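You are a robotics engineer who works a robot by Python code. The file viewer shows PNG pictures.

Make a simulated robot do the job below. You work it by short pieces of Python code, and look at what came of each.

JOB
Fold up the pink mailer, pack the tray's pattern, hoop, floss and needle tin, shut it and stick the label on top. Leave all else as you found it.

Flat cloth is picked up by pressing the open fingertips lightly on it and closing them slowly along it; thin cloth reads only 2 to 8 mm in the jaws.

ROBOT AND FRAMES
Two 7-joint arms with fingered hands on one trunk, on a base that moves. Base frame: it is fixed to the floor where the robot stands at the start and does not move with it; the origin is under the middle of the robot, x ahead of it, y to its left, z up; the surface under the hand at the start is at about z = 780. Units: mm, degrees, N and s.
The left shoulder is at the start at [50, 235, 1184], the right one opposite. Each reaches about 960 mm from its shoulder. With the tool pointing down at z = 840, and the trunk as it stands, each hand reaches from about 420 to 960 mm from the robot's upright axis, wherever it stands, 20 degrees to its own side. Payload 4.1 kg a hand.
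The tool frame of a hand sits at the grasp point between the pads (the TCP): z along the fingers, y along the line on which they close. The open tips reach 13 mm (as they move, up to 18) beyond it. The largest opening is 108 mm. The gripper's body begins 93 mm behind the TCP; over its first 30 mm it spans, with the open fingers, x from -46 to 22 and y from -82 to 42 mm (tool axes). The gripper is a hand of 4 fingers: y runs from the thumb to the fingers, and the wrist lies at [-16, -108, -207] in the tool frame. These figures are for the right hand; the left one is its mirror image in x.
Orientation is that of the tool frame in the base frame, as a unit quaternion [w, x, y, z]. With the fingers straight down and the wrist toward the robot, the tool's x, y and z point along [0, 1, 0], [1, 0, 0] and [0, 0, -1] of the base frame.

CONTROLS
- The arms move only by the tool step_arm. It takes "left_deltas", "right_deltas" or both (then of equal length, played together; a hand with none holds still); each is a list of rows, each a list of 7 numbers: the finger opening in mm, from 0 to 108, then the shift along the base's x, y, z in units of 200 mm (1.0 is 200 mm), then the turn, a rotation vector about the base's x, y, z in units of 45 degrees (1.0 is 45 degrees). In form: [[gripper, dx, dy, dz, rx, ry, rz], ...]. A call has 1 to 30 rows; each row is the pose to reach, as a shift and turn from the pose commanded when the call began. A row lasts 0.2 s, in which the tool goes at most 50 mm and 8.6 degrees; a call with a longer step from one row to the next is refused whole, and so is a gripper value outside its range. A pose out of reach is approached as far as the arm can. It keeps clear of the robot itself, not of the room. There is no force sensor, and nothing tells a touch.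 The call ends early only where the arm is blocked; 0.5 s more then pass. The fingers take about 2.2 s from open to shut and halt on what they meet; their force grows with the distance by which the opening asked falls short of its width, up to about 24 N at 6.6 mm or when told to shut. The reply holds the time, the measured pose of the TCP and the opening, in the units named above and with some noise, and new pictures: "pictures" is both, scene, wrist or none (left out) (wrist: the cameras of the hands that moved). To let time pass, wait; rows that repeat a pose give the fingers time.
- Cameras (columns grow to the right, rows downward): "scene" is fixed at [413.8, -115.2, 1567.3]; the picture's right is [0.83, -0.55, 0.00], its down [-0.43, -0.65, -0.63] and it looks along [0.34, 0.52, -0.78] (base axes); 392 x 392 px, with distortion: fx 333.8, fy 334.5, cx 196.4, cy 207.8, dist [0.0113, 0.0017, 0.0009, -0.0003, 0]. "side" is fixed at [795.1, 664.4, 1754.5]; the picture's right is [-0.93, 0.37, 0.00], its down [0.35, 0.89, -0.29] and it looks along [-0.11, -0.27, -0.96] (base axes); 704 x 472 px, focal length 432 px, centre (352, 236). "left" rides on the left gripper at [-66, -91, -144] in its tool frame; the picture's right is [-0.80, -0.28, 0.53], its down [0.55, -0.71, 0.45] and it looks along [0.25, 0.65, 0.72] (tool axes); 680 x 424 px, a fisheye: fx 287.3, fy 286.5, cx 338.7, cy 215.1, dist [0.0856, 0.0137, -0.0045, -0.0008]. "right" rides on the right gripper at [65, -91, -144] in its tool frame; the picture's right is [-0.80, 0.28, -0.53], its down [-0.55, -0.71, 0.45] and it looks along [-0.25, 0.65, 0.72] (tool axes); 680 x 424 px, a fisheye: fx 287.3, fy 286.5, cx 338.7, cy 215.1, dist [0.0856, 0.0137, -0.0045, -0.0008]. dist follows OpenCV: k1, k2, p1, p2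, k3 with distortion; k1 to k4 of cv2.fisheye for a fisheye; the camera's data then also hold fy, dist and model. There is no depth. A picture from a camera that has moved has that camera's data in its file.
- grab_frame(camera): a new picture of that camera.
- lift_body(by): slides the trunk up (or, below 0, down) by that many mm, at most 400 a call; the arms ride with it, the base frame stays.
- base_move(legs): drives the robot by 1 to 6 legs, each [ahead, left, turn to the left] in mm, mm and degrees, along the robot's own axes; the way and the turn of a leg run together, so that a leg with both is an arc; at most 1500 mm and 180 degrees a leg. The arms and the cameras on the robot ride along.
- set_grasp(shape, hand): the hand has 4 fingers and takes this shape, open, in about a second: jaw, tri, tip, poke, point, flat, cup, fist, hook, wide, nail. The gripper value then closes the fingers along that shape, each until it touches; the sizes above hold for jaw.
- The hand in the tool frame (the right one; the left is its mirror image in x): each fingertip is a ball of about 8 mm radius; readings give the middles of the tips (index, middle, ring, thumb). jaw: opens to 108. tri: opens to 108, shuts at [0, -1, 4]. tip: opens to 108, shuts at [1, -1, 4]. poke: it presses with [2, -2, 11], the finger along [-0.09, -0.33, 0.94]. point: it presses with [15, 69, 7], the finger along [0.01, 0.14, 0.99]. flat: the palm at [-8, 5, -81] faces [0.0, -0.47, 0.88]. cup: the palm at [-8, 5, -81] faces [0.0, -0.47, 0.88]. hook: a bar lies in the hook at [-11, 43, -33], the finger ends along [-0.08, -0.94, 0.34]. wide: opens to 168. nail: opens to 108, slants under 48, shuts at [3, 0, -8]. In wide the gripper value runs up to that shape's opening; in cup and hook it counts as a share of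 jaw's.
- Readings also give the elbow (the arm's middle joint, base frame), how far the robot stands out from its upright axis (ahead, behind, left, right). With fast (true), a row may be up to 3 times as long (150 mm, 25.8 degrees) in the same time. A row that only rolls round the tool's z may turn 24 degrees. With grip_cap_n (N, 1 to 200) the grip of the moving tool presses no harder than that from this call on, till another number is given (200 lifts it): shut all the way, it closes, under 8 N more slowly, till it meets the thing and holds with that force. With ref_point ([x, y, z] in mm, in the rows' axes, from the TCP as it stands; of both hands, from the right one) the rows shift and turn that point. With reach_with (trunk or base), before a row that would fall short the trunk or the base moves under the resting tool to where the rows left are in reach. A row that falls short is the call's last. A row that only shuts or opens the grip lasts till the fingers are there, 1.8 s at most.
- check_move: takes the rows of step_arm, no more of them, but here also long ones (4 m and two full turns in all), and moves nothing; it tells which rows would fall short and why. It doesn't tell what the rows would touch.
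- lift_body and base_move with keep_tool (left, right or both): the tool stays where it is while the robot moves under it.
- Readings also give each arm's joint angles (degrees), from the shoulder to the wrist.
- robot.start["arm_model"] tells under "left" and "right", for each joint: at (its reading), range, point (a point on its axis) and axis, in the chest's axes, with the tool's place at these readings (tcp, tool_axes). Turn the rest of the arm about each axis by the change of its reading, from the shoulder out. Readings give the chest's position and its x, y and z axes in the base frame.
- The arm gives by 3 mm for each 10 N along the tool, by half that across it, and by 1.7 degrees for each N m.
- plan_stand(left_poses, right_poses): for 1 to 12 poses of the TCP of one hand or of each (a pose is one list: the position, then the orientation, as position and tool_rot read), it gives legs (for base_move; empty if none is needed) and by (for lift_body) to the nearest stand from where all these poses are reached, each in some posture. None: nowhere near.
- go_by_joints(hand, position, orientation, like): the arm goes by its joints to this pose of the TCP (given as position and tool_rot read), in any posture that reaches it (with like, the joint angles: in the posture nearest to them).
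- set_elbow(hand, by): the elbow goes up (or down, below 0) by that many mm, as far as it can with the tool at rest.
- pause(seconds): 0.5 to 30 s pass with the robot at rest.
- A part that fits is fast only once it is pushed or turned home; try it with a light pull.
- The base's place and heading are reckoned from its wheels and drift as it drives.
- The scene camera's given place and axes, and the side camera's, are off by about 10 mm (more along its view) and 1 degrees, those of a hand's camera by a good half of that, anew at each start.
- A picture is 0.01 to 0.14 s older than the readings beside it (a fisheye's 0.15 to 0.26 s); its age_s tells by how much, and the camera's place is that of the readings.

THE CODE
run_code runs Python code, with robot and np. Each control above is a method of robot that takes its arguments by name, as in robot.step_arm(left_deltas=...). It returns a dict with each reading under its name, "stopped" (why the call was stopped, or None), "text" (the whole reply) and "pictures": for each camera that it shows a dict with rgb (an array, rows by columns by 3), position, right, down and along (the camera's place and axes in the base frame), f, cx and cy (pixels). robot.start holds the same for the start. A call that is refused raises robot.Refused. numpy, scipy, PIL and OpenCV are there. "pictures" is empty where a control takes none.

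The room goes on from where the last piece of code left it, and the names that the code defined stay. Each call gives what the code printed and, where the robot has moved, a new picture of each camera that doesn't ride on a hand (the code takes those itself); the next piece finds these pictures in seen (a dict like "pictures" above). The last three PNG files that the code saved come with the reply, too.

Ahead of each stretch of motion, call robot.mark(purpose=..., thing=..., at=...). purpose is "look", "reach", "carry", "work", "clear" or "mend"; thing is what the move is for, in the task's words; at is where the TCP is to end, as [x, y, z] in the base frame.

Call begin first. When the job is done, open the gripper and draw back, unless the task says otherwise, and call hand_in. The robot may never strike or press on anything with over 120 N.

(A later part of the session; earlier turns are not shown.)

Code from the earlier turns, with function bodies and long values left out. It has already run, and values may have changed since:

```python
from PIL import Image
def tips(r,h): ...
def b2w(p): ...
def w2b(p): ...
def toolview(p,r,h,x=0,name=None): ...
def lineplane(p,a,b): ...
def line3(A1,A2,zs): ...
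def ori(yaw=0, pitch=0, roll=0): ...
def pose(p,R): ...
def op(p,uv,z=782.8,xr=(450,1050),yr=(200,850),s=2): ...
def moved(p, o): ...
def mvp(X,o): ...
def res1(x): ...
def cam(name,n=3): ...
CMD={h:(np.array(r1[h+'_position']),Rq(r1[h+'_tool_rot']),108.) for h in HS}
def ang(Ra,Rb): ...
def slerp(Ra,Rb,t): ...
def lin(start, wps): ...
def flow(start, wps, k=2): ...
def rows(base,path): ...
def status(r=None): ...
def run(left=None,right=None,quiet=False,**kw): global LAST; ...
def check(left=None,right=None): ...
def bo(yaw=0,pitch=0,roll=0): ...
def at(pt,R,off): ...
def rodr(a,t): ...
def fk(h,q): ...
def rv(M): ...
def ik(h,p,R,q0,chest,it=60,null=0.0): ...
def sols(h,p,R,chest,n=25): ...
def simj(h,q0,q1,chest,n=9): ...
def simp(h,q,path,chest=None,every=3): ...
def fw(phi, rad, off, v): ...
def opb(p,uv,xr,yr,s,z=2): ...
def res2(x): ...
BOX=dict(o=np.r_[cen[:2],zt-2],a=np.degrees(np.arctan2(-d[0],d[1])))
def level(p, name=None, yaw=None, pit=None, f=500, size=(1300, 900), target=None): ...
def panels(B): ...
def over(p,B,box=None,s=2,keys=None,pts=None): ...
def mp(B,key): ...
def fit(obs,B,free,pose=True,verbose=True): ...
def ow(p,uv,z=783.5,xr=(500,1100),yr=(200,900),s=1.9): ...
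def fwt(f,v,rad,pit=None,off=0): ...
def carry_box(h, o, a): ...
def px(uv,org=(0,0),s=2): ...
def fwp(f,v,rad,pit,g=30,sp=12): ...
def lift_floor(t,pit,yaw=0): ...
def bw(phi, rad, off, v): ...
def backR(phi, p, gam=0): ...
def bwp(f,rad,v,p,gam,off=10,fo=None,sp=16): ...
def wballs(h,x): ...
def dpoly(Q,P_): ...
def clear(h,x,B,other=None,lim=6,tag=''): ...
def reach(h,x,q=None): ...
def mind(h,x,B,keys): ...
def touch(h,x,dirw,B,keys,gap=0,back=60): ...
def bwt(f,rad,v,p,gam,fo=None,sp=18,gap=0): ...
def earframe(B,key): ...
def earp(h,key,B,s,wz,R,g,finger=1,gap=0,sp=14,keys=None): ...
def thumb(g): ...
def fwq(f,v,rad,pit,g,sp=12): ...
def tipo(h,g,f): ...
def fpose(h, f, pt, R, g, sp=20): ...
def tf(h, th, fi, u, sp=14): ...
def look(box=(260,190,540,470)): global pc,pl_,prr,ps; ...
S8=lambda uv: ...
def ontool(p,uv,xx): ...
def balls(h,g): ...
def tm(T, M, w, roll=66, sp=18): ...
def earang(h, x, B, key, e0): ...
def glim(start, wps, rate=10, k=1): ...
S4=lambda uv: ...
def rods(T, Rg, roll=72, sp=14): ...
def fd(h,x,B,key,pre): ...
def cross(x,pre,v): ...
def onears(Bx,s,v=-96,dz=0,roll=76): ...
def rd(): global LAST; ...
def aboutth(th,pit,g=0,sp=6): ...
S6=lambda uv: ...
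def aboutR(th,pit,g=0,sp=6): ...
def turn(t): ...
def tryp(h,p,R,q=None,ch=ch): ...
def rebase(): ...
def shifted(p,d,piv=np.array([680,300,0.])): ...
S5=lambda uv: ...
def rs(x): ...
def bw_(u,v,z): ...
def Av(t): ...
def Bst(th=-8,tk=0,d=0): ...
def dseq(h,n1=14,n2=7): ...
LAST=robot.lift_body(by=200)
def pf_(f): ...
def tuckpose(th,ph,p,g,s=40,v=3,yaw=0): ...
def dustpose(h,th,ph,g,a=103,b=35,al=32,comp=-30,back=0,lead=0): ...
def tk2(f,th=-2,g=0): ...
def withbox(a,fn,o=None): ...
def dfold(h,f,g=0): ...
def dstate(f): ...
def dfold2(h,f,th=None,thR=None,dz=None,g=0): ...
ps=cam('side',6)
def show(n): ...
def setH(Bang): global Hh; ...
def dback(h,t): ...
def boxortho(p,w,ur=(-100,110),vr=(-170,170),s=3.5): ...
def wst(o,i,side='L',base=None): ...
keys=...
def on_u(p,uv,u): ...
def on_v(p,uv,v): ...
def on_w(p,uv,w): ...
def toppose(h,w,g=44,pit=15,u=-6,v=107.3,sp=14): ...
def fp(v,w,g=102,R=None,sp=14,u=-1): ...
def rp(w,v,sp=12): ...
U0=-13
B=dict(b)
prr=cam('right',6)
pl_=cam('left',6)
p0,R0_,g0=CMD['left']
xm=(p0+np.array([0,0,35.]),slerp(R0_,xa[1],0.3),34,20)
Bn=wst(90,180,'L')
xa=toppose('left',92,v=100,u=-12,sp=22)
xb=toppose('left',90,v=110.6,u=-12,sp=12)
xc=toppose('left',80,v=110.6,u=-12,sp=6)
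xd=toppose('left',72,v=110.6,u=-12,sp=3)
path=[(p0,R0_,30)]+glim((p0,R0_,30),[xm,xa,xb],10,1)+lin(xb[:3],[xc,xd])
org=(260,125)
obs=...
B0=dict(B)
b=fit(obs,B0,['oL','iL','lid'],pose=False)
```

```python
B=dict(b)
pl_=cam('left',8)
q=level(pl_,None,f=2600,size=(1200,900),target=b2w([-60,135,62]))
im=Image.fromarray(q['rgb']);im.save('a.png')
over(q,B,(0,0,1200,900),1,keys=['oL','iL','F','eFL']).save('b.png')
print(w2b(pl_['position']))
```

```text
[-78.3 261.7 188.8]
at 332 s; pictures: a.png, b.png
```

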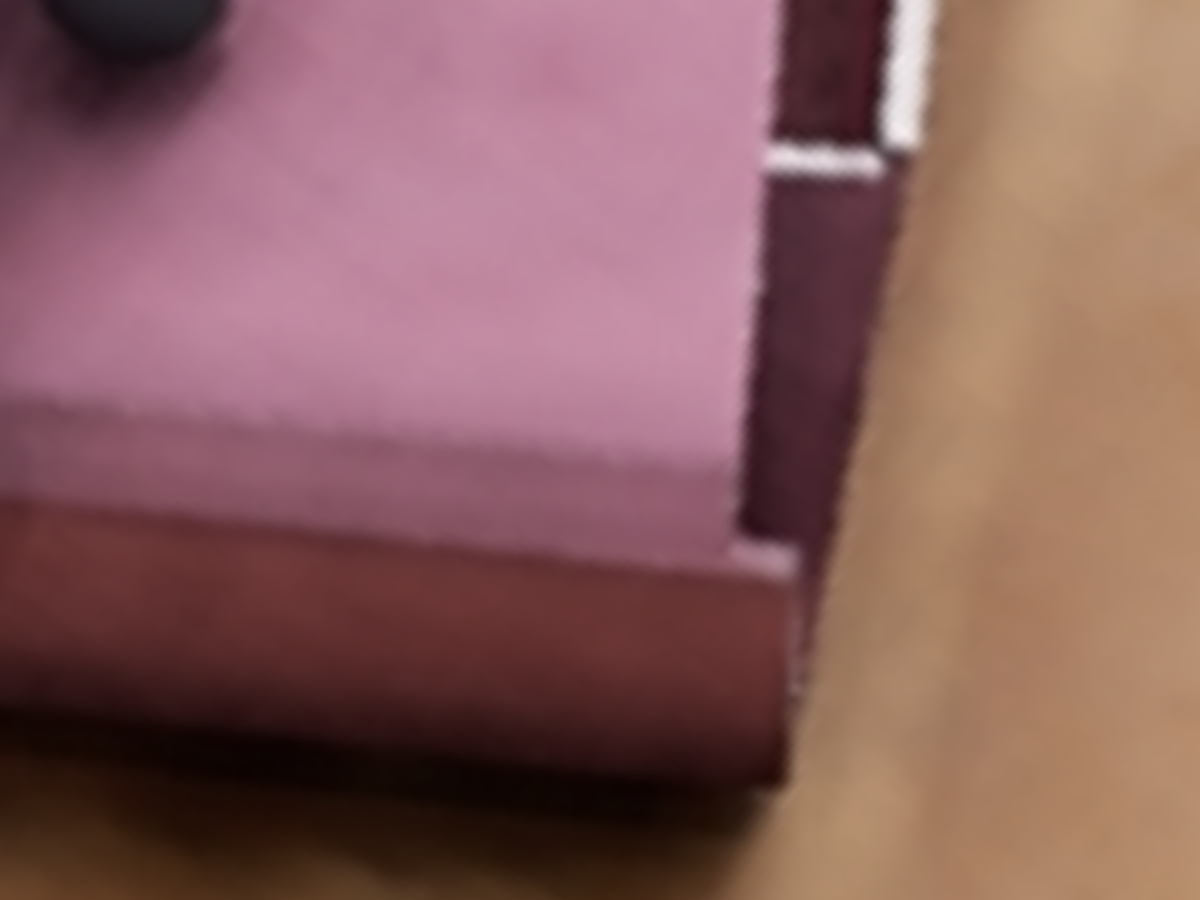

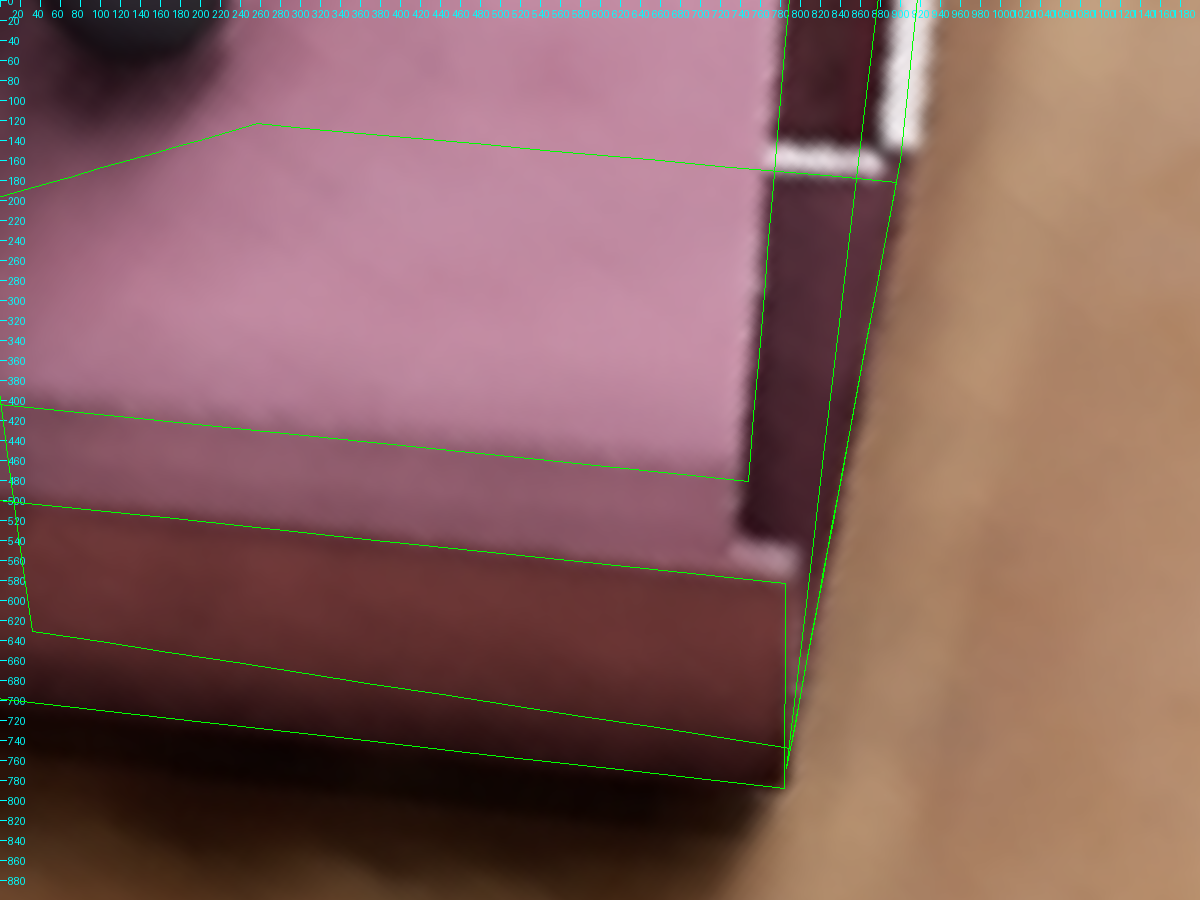

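```python
U0=-12
KL=[((162,54),(98,88),61,117),((149,49),(81,85),62,118),((136,52),(70,78),76,118),((122,48),(68,63),90,125),((120.5,42),(73,50),90,138),((121,37),(82,39),90,156)]
W=[tf('left',a_,b_,U0,14) for a_,b_,_,_ in KL]
xp=(b2w([U0,118.5,34]),R0_,14,10)
pathL=glim(CMD['left'],W+[xp],10,1)
for (a_,b_,o_,i_),x in zip(KL,W): clear('left',x,wst(o_,i_),CMD['right'],lim=3,tag='g%.0f'%x[2])
print(len(pathL)); check(left=pathL)
xq=(b2w([U0,118.5,25]),R0_,0)
Bn=wst(90,180)
for yaw,pit,f,u in [(0,20,'m',-56),(0,20,'i',-56),(20,20,'i',-58),(30,25,'i',-60),(20,30,'i',-58),(10,15,'i',-56)]:
    x=fpose('right',f,[u,110.6,80],bo(yaw,pit),62)
    clear('right',x,Bn,xq,lim=8,tag=str((yaw,pit,f,u)))
    simp('right',np.array(LAST['right_joint angles']),lin(CMD['right'],[(x[0]+[0,0,30],x[1],62,30),x]),every=100)
```

```text
g57 
g62 oL:ttip -2
g56 oL:ttip -1
g40 eFL:ttip 0; oL:ttip -2
g32 eFL:ttip -1; oL:ttip -4; iL:mtip -0
g23 eFL:ttip -1; oL:ttip -3; iL:itip 0
11
11 rows: every row is in reach
left fingertips at the last pose, as now bent (base frame): [[650.0, 446.0, 807.0], [668.0, 447.0, 807.0], [686.0, 448.0, 811.0], [655.0, 506.0, 819.0]]
(0, 20, 'm', -56) eFL:mtip 1; oL:mtip -1; iL:mtip -2; HAND:m1-palm 8
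0 [49, 44, -55, 95, 92, -56, -43] e0.000 mg 49 elbow [ 417.4 -112.4 1093.3]
13 [23, -2, -65, 96, -32, -82, 66] e0.000 mg 21 elbow [281.6 144.  901.1]
(0, 20, 'i', -56) eFL:itip 1; oL:itip -1; iL:itip -2; HAND:m1-palm 7
0 [49, 44, -55, 95, 92, -56, -43] e0.000 mg 49 elbow [ 416.9 -113.1 1093.4]
13 [22, 0, -63, 98, -32, -81, 64] e0.000 mg 23 elbow [274.4 131.  896.5]
(20, 20, 'i', -58) eFL:itip 1; oL:itip -1; iL:itip -2; HAND:r2-palm 0
0 [49, 44, -55, 95, 92, -55, -42] e0.000 mg 49 elbow [ 416.4 -112.8 1092.1]
10 [23, 10, -62, 107, -17, -67, 51] e0.000 mg 33 elbow [288.7  66.  901.6]
(30, 25, 'i', -60) eFL:itip 1; oL:itip -1; iL:itip -2; HAND:r2-palm -2
0 [49, 44, -54, 95, 93, -56, -44] e0.000 mg 49 elbow [ 416.4 -111.7 1090.7]
10 [18, 11, -57, 108, -12, -53, 38] e0.000 mg 34 elbow [260.2  49.9 891.5]
(20, 30, 'i', -58) eFL:itip 1; oL:itip -1; iL:itip -2; HAND:r2-palm 4
0 [49, 44, -54, 95, 93, -55, -44] e0.000 mg 49 elbow [ 414.8 -113.4 1090.1]
11 [12, 6, -56, 103, -31, -51, 47] e0.000 mg 29 elbow [218.7  84.8 876.4]
(10, 15, 'i', -56) eFL:itip 1; oL:itip -1; iL:itip -2; HAND:m1-palm 0
0 [49, 44, -55, 95, 91, -55, -41] e0.000 mg 49 elbow [ 417.6 -112.5 1093.8]
11 [28, 7, -65, 105, -17, -81, 60] e0.000 mg 30 elbow [316.   90.8 914.2]
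at 332 s; pictures: scene, side
```

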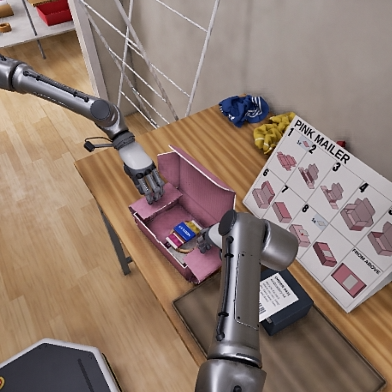

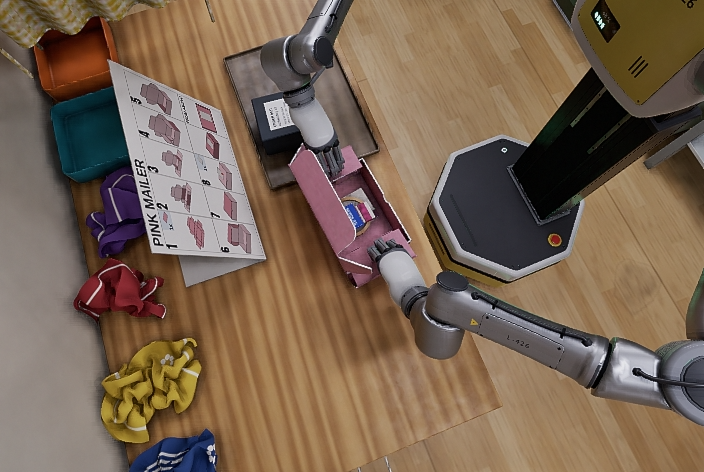

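```python
KNOWN=set(k for k in LAST.keys())
LOG=[]
def extra_text(r):
    out=[l for l in r['text'].split('\n') if l.split(':')[0] not in KNOWN and 'joints allow' not in l]
    if out: print('TEXT>',out)
def run(left=None,right=None,quiet=False,**kw):
    global LAST
    P_={h:list(x) for h,x in(('left',left),('right',right)) if x}
    n=max(len(x) for x in P_.values())
    for h in P_: P_[h]+= [P_[h][-1]]*(n-len(P_[h]))
    nch=int(np.ceil(n/30));sz=int(np.ceil(n/nch))
    for i in range(0,n,sz):
        args={h+'_deltas':rows(CMD[h],P_[h][i:i+sz]) for h in P_}
        LAST=robot.step_arm(**args,**kw);LOG.append(LAST['text']);extra_text(LAST)
        for h in P_: CMD[h]=P_[h][i:i+sz][-1]
        if LAST['stopped'] or 'short' in LAST['text']:
            print('STOP',LAST['stopped'],LAST['text']);status();return False
    if not quiet: status()
    return True
robot.mark(purpose='mend',thing="mailer's left side wall: fold the inner wall in again",at=xq[0].tolist())
xp0=(xp[0],xp[1],0)
run(left=pathL+[xp0])
print(w2b(tips(LAST,'left')))
pA=cam('left',6);pAr=cam('right',6)
robot.mark(purpose='work',thing="mailer's left side wall: press the inner wall out and down",at=xq[0].tolist())
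run(left=lin(CMD['left'],[(xq[0],xq[1],0,3)]))
print(w2b(tips(LAST,'left')))
pl_=cam('left',6);prr=cam('right',6);ps=cam('side')
ims=[Image.fromarray(level(p,None,f=2200,size=(650,800),target=b2w([-60,112,50]))['rgb']) for p in (pA,pl_)]
def hc2(ims):
    o=Image.new('RGB',(sum(i.width for i in ims),max(i.height for i in ims)));x=0
    for i in ims:o.paste(i,(x,0));x+=i.width
    return o
hc2(ims).save('a.png')
ims=[Image.fromarray(level(p,None,f=2600,size=(650,800),target=b2w([-40,107,38]))['rgb']) for p in (pAr,prr)]
hc2(ims).save('b.png')
```

```text
left pos [657.3 471.  825.6] box [-12.4 113.3  44. ] err [ 0.2 -5.2 10. ] rot [-0.8 -0.4  0.1] gap 19.8 q [84, 47, -112, 100, 102, -25, -27]
right pos [687.5 207.8 862.6] box [  -9.4 -151.6   81. ] err [ 0.9 -1.3  5.3] rot [ 1.  -0.1  0.1] gap 63.7 q [51, 44, -53, 88, 100, -63, -56]
[[-18.8  98.9  39.3]
 [ -2.7  98.4  39.3]
 [ 15.8  97.7  41.6]
 [-14.7 118.4  45.8]]
left pos [657.  470.  820.3] box [-12.8 112.4  38.7] err [-0.1 -6.2 13.7] rot [-1.  -0.8 -0. ] gap 20.1 q [84, 46, -112, 99, 102, -25, -28]
right pos [687.1 207.4 863.4] box [  -9.8 -151.9   81.8] err [ 0.5 -1.7  6.1] rot [ 1.  -0.1  0.1] gap 61.7 q [51, 44, -53, 88, 100, -63, -56]
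[[-19.7  99.3  33.9]
 [ -2.6  98.6  33.7]
 [ 15.1  98.2  37.9]
 [-14.3 119.3  41.2]]
at 337 s; pictures: scene, side, a.png, b.png
```

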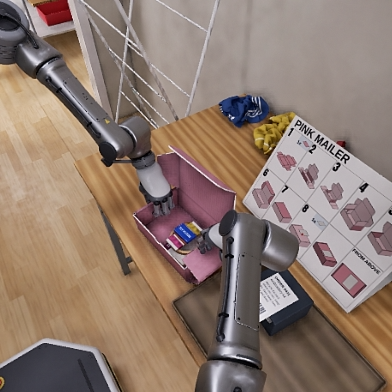

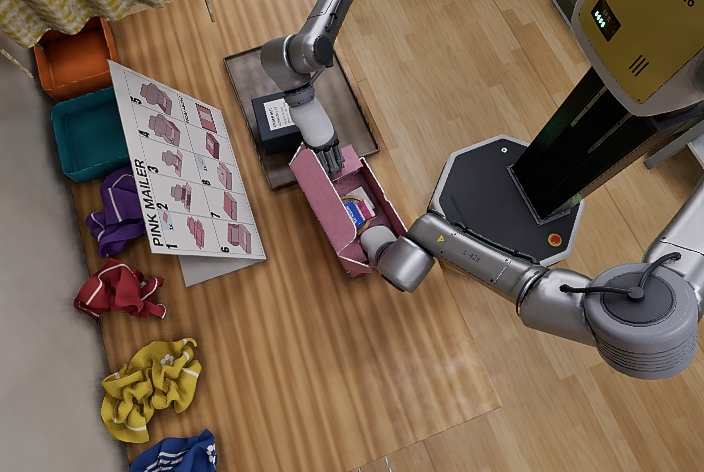

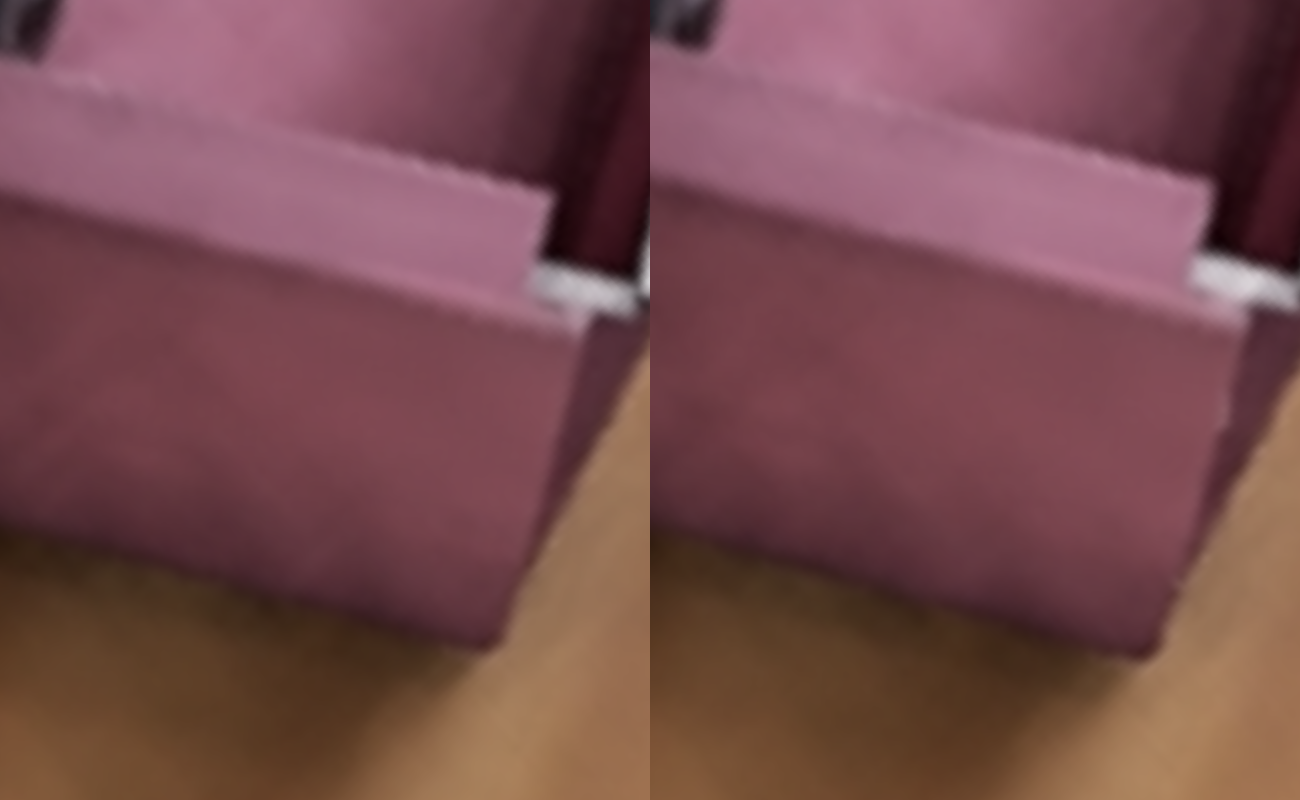

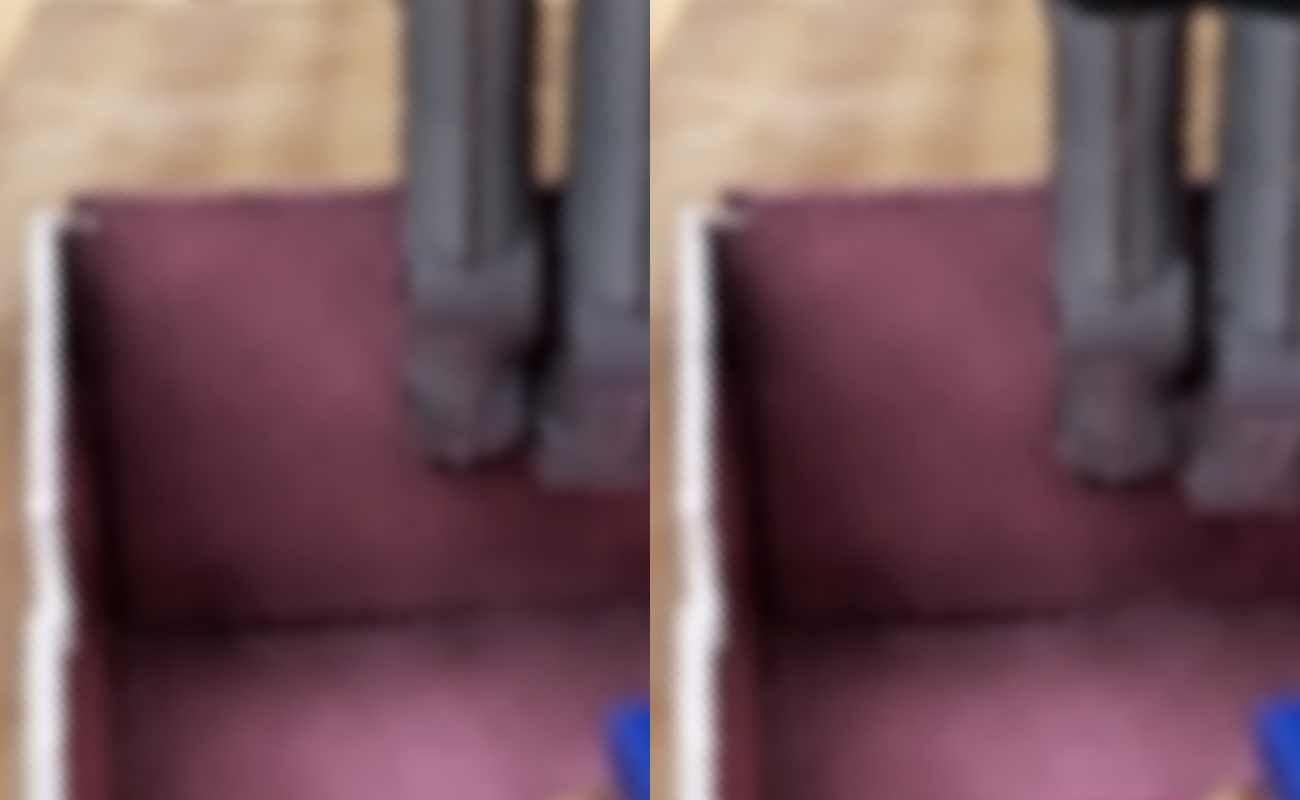

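```python
pm=np.array(LAST['left_position'])
print(LAST['left_fingertips'])
x1=(pm+[0,1.5,-5],R0_,0)
x2=(pm+[0,-0.5,-2],R0_,14)
x3=(pm+[0,-1,0],R0_,26)
robot.mark(purpose='work',thing="mailer's left side wall: ease the pinch to try the tabs",at=x3[0].tolist())
pB=pl_;pBr=prr
run(left=[x1,x2,x3,x3])
print(w2b(tips(LAST,'left')))
pl_=cam('left',6);prr=cam('right',6);ps=cam('side')
ims=[Image.fromarray(level(p,None,f=2200,size=(650,800),target=b2w([-60,112,50]))['rgb']) for p in (pB,pl_)]
hc2(ims).save('a.png')
ims=[Image.fromarray(level(p,None,f=2600,size=(650,800),target=b2w([-40,107,38]))['rgb']) for p in (pBr,prr)]
hc2(ims).save('b.png')
```

```text
[[-6.8, 13.8, 2.3], [10.3, 14.3, 2.6], [28.0, 13.8, -1.3], [-1.6, -7.3, -1.2]]
left pos [655.9 470.  821.5] box [-13.9 112.5  39.9] err [-1.1  1.   1.2] rot [-0.2 -0.1  0.3] gap 25.2 q [85, 46, -113, 100, 100, -25, -25]
right pos [687.9 207.8 862.8] box [  -9.  -151.6   81.2] err [ 1.3 -1.3  5.5] rot [0.7 0.3 0.2] gap 62.2 q [51, 44, -53, 88, 100, -63, -56]
[[-21.5  95.9  34.9]
 [ -3.8  95.1  34.1]
 [ 14.2  96.8  38.3]
 [-15.2 122.3  41.9]]
at 338 s; pictures: scene, side, a.png, b.png
```

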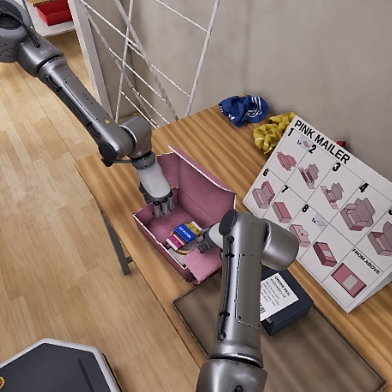

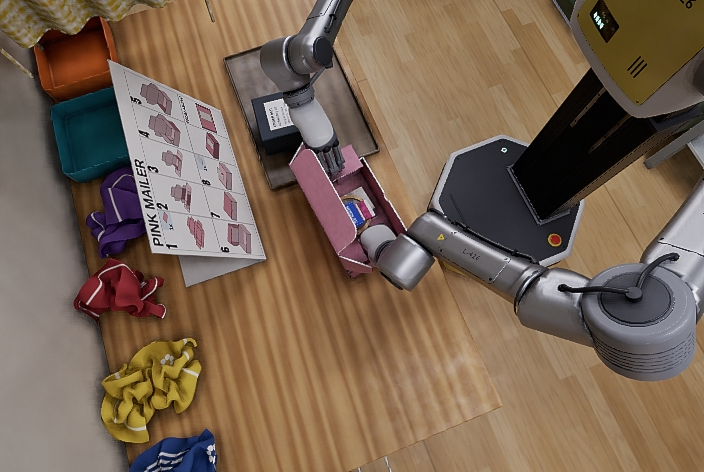

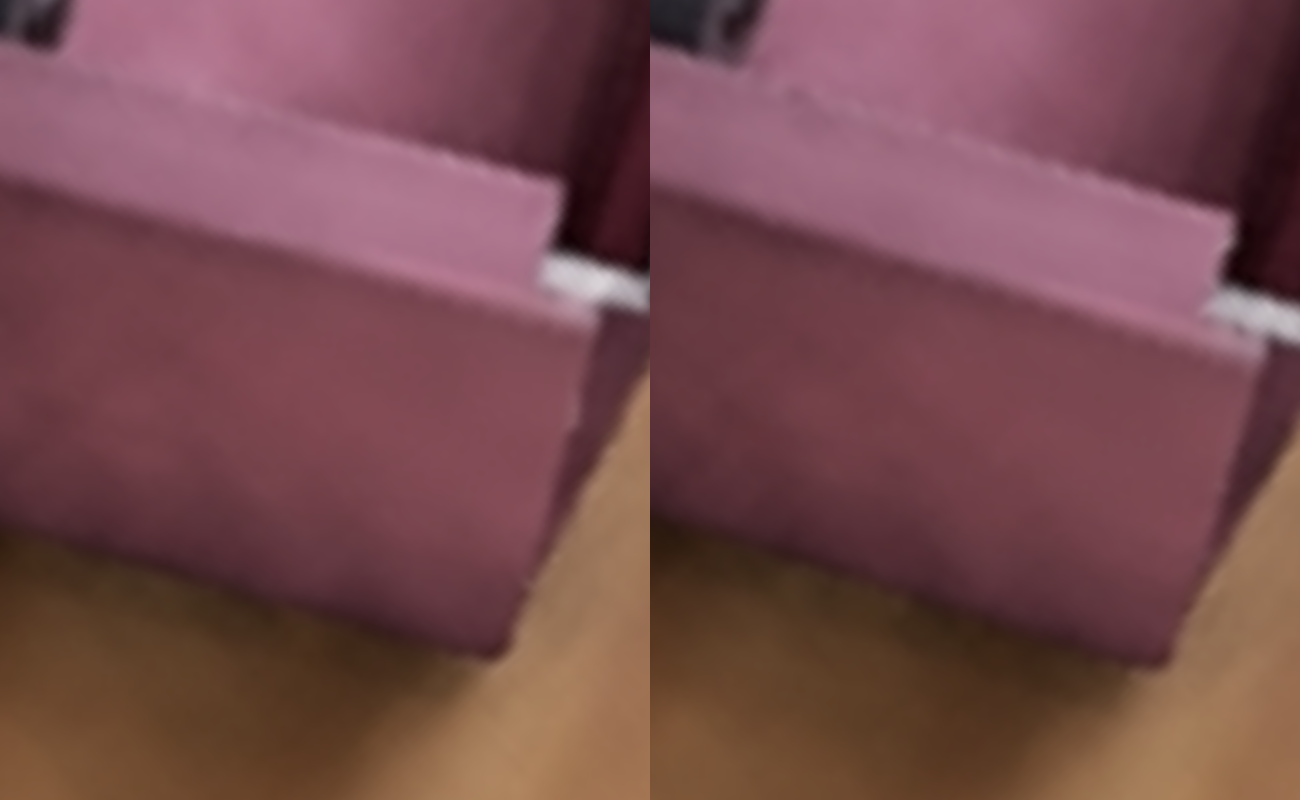

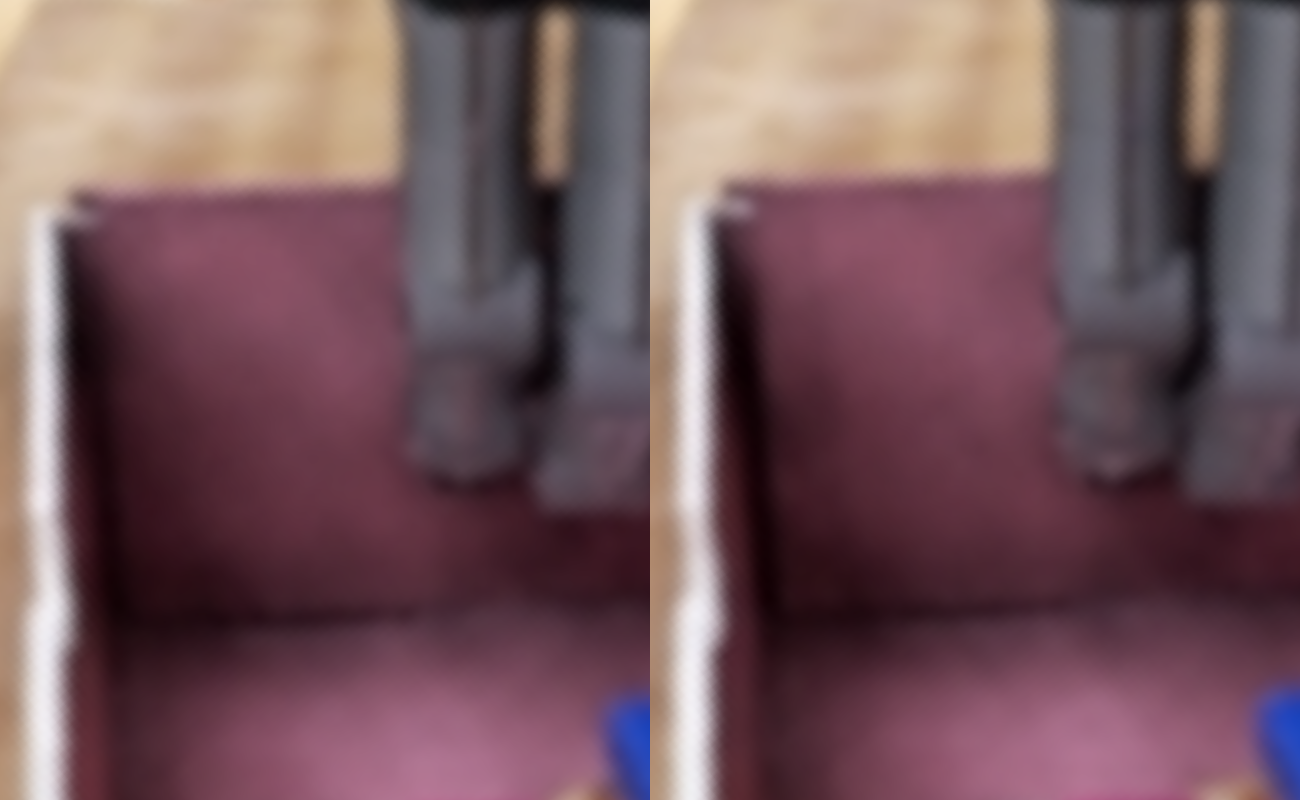

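```python
print(LAST['left_fingertips'], [np.round(tipo('left',g,f),1).tolist() for g in (26,36) for f in 'mt'])
x4=(b2w([-13,107,44]),R0_,36)
robot.mark(purpose='clear',thing="mailer's left side wall",at=x4[0].tolist())
run(left=lin(CMD['left'],[(x4[0],x4[1],36,4)]))
print(w2b(tips(LAST,'left')))
pl_=cam('left',6);prr=cam('right',6);ps=cam('side')
ims=[Image.fromarray(level(p,None,f=2200,size=(650,800),target=b2w([-60,112,50]))['rgb']) for p in (pB,pl_)]
hc2(ims).save('a.png')
ims=[Image.fromarray(level(p,None,f=2600,size=(650,800),target=b2w([-40,107,38]))['rgb']) for p in (pBr,prr)]
hc2(ims).save('b.png')
```

```text
[[-7.5, 17.3, 1.7], [10.2, 18.1, 2.4], [28.2, 15.5, -1.4], [-1.4, -10.0, -0.1]] [[10.0, 20.6, 4.0], [1.2, -21.6, 3.0], [10.0, 25.4, 4.0], [2.0, -26.4, 3.0]]
left pos [655.9 464.9 827.1] box [-14.4 107.4  45.5] err [-1.4  0.3  1.5] rot [-0.2 -0.1  0.3] gap 34.3 q [85, 46, -112, 100, 100, -25, -24]
right pos [687.7 208.1 862.8] box [  -9.2 -151.3   81.2] err [ 1.1 -1.   5.5] rot [0.7 0.3 0.2] gap 61.9 q [51, 44, -53, 88, 100, -63, -56]
[[-23.9  81.6  36.4]
 [ -4.9  83.6  37. ]
 [ 13.7  81.4  41.5]
 [-12.  132.4  47.2]]
at 339 s; pictures: scene, side, a.png, b.png
```

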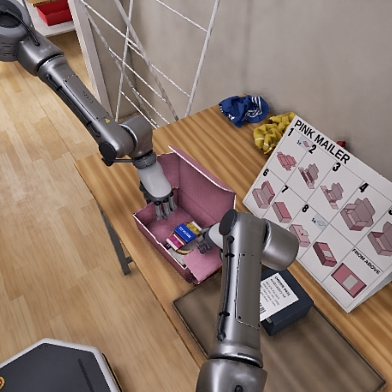

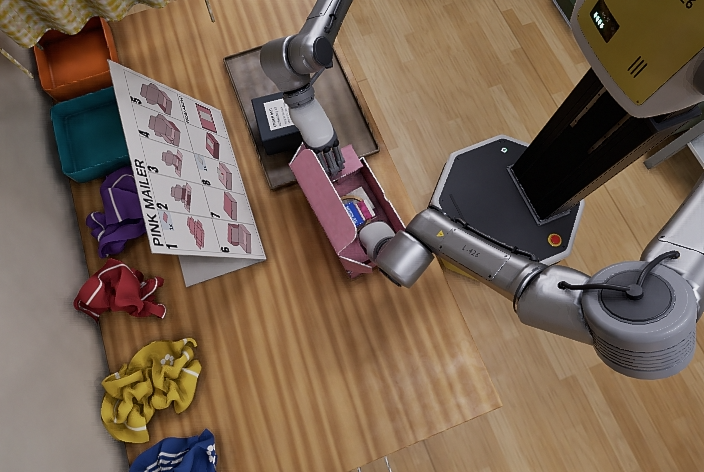

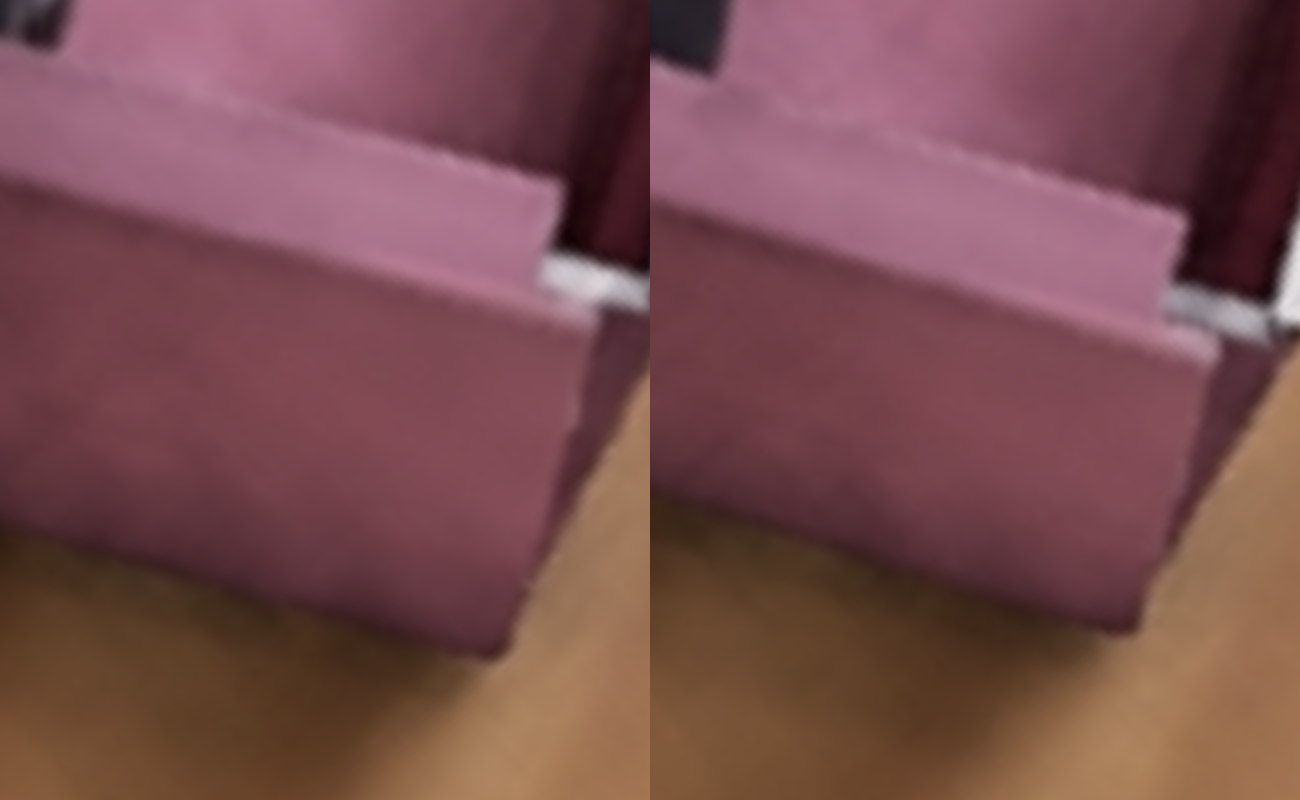

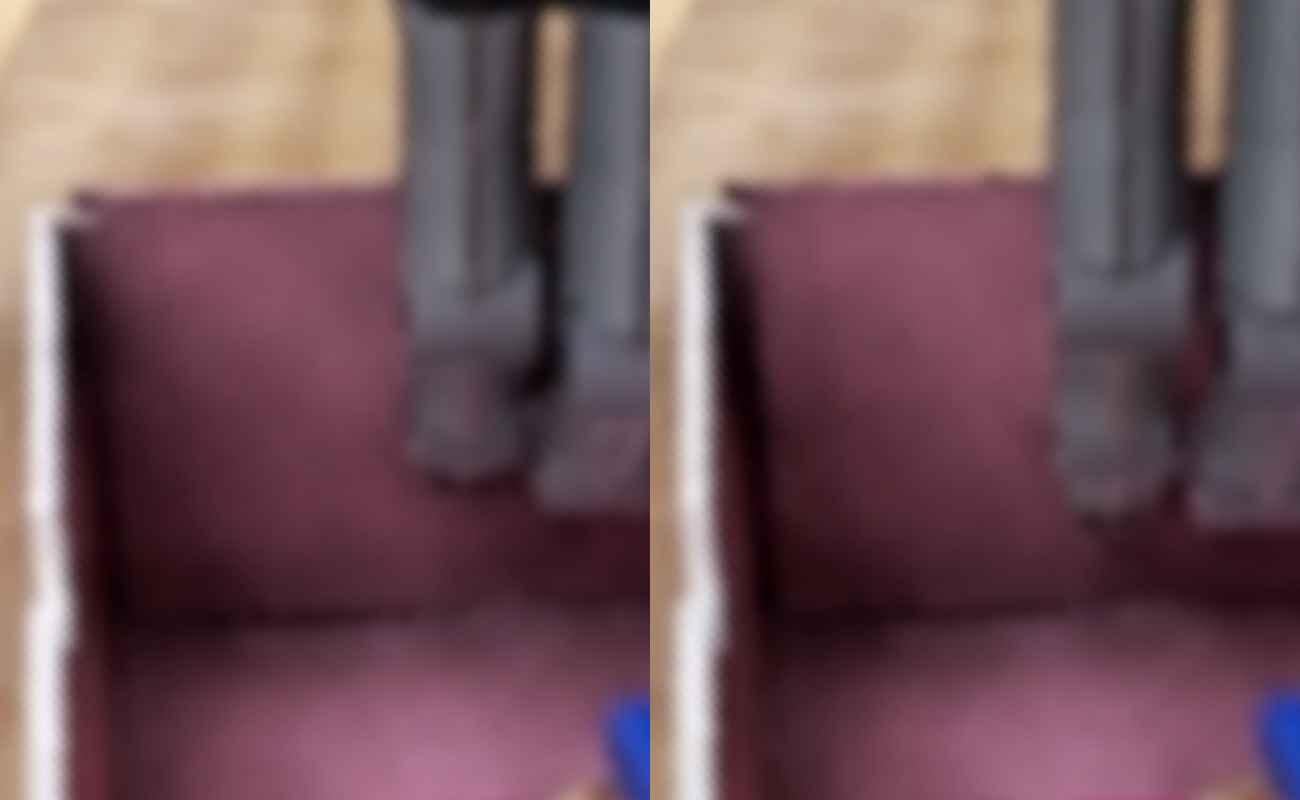

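```python
q=level(pl_,None,f=2200,size=(650,800),target=b2w([-60,112,50]))
for uv,w_ in [((535,215),74.4),((512,322),74.4),((565,362),73.2),((487,632),0),((625,325),70.2)]:
    print(uv,on_w(q,np.array(uv,float),w_))
over(ps,wst(90,180),(260,125,430,315),5,keys=['F','lid','oL','oR','iR']).save('a.png')
```

```text
(535, 215) [-71.7 104.4  74.4]
(512, 322) [-72.3 112.   74.4]
(565, 362) [-76.2 113.1  73.2]
(487, 632) [-76.  111.8   0. ]
(625, 325) [-79.2 108.2  70.2]
at 339 s; pictures: a.png
```

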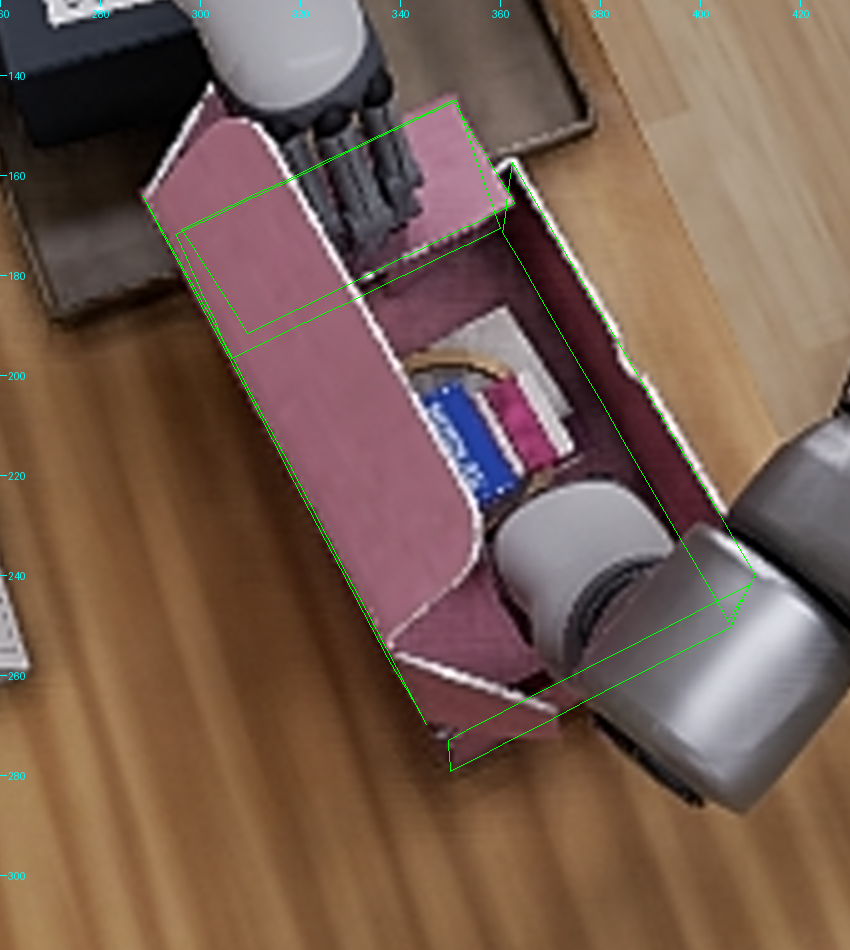

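```python
BOX['o']=b2w([-1.5,-3,0]);B=wst(90,180)
xa=toppose('left',92,v=99,u=-12,sp=22)
xb=toppose('left',89,v=110.5,u=-12,sp=12)
xc=toppose('left',81,v=110.5,u=-12,sp=6)
xd=toppose('left',72,v=110.5,u=-12,sp=3)
xm=(CMD['left'][0]+np.array([0,4,24.]),slerp(R0_,xa[1],0.3),38,20)
path=glim(CMD['left'],[xm,xa,xb],10,1)+lin(xb[:3],[xc,xd])
for i,x in enumerate(path[:-3]): clear('left',x,B,CMD['right'],lim=3,tag='%d %s'%(i,np.round(w2b(x[0]+x[1]@tipo('left',x[2],'m')))))
robot.mark(purpose='work',thing="mailer's left side wall: press its top down",at=xd[0].tolist())
run(left=path)
print(w2b(tips(LAST,'left')))
look()
over(ps,B,(260,125,430,315),5,keys=['F','lid','oL','oR','iR']).save('a.png')
level(pl_,'b.png',f=1100,size=(1200,800),target=b2w([-20,100,55]))
level(prr,'c.png',f=1800,size=(1200,800),target=b2w([-10,107,45]))
```

```text
0 [-2. 87. 49.] 
1 [-1. 89. 61.] 
2 [-2. 91. 72.] 
3 [-2. 95. 82.] 
4 [ -2. 101.  90.] 
5 [ -2. 110.  89.] 
6 [ -2. 110.  85.] iL:mtip 3
7 [ -2. 110.  81.] oL:itip -0; iL:mtip -1
left pos [651.6 493.4 857.7] box [-14.2 139.2  76.1] err [-1.7 -0.8  7.8] rot [-1.1 -0.7 -0.2] gap 44.7 q [61, 60, -79, 97, 131, -33, -69]
right pos [687.4 207.9 863. ] box [  -8.  -148.5   81.4] err [ 0.8 -1.2  5.7] rot [0.8 0.1 0.1] gap 62.3 q [51, 44, -53, 88, 100, -63, -56]
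[[-23.4 109.5  80.9]
 [ -3.9 109.9  82.5]
 [ 12.1 109.9  84.2]
 [-12.  166.7  65. ]]
at 342 s; pictures: scene, side, a.png, b.png, c.png
```

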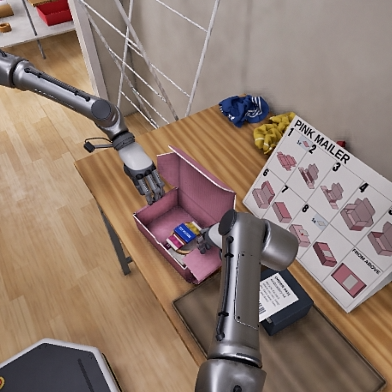

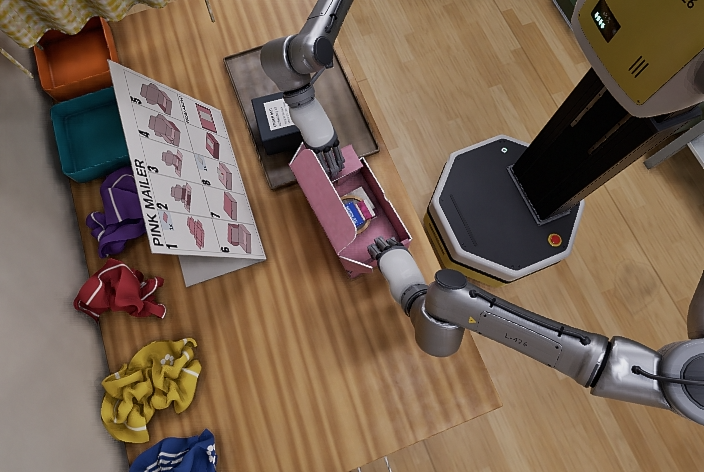

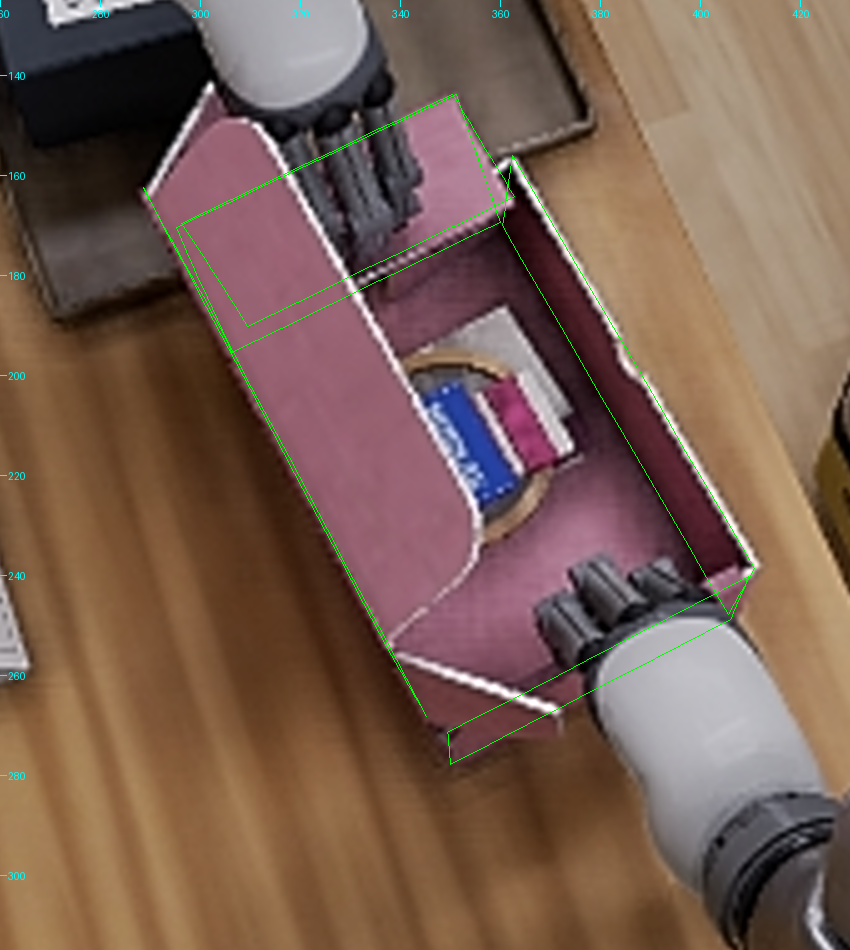

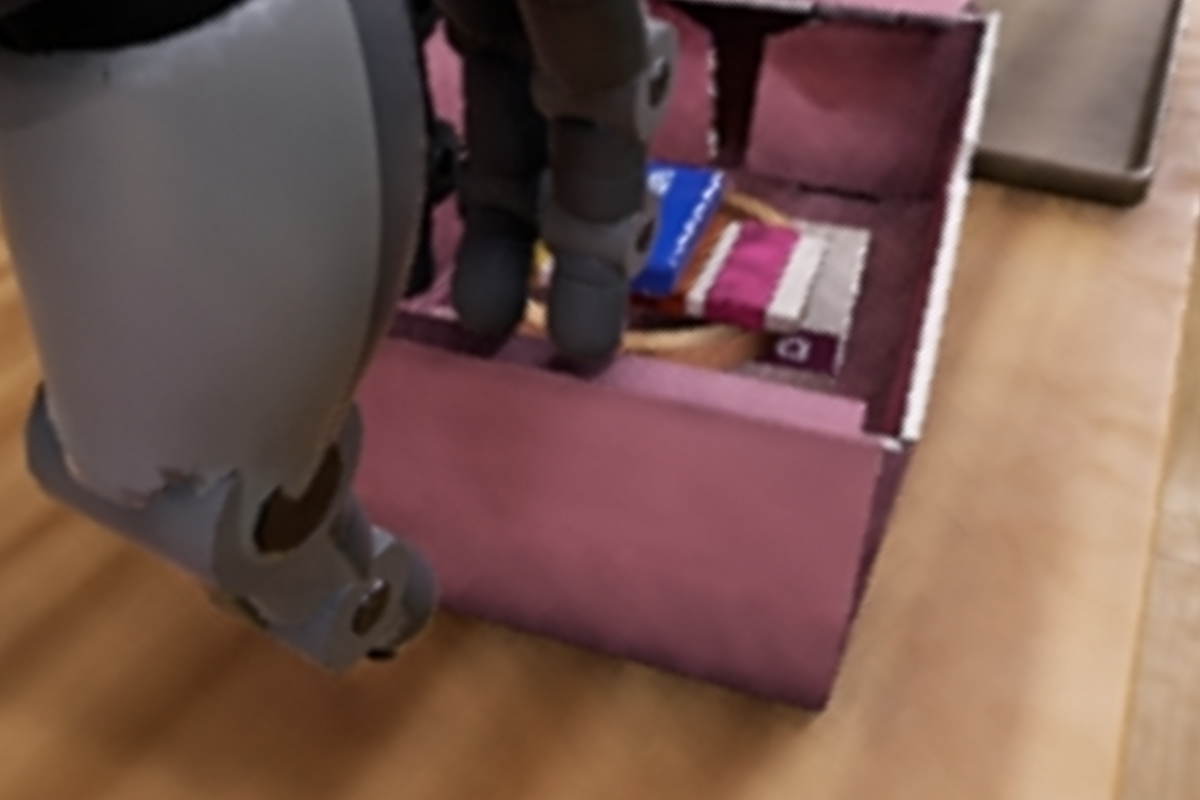

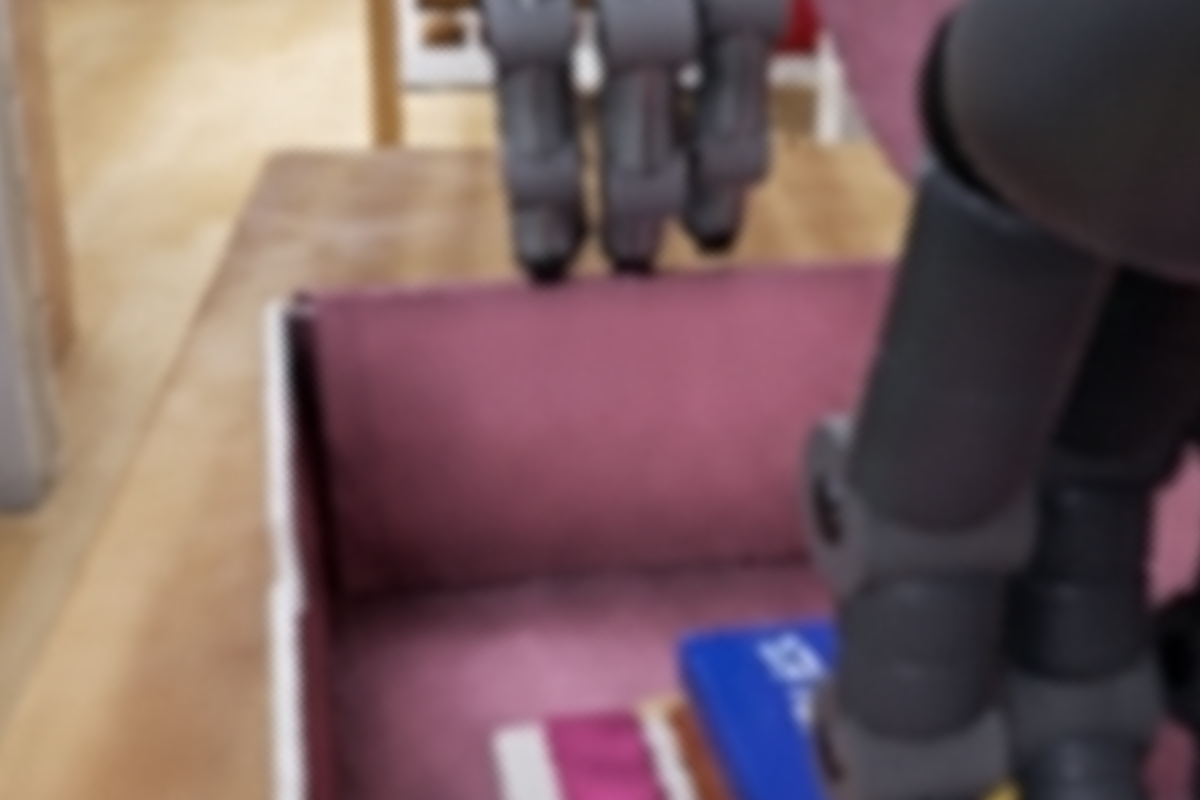

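```python
ps=cam('side',6)
boxortho(ps,13,(-90,90),(-130,130),4.5).save('a.png')
Rp=bo(84,-6)
print(w2b(tips(LAST,'right')), w2b(CMD['right'][0]))
Bn=dict(B);Bn.update(oR=45,iR=112)
for v_,w_ in [(105,92),(84,88),(80,70),(81,40),(81,18),(64,18),(66,50),(74,85)]:
    x=fp(v_,w_);clear('right',x,Bn,CMD['left'],lim=4,tag='%s th %s'%((v_,w_),np.round(w2b(x[0]+x[1]@tipo('right',102,'t')))))
print(np.round(panels(Bn)['iR'],0))
print(w2b([[700,200,800],[620,200,800],[700,130,860]]))
```

```text
[[ -16.1 -109.5   80.4]
 [   1.7 -108.6   81.7]
 [  19.3 -110.    85.2]
 [  -4.7 -187.5   74.2]] [  -8.7 -147.2   75.7]
(105, 92) th [ -16. -220.  106.] iR:itip -2
(84, 88) th [ -16. -199.  102.] 
(80, 70) th [ -16. -195.   84.] 
(81, 40) th [ -16. -196.   54.] iR:i1 4
(81, 18) th [ -16. -196.   32.] iR:i0 -1
(64, 18) th [ -16. -179.   32.] oR:t2 -2; iR:t1 -2
(66, 50) th [ -16. -181.   64.] 
(74, 85) th [ -16. -189.   99.] 
[[ -71. -165.   58.]
 [ -68. -101.   86.]
 [  68. -101.   86.]
 [  71. -165.   58.]]
[[   3.7 -157.6   18.4]
 [ -75.8 -149.4   18.4]
 [  -3.5 -227.3   78.4]]
at 342 s; pictures: a.png
```

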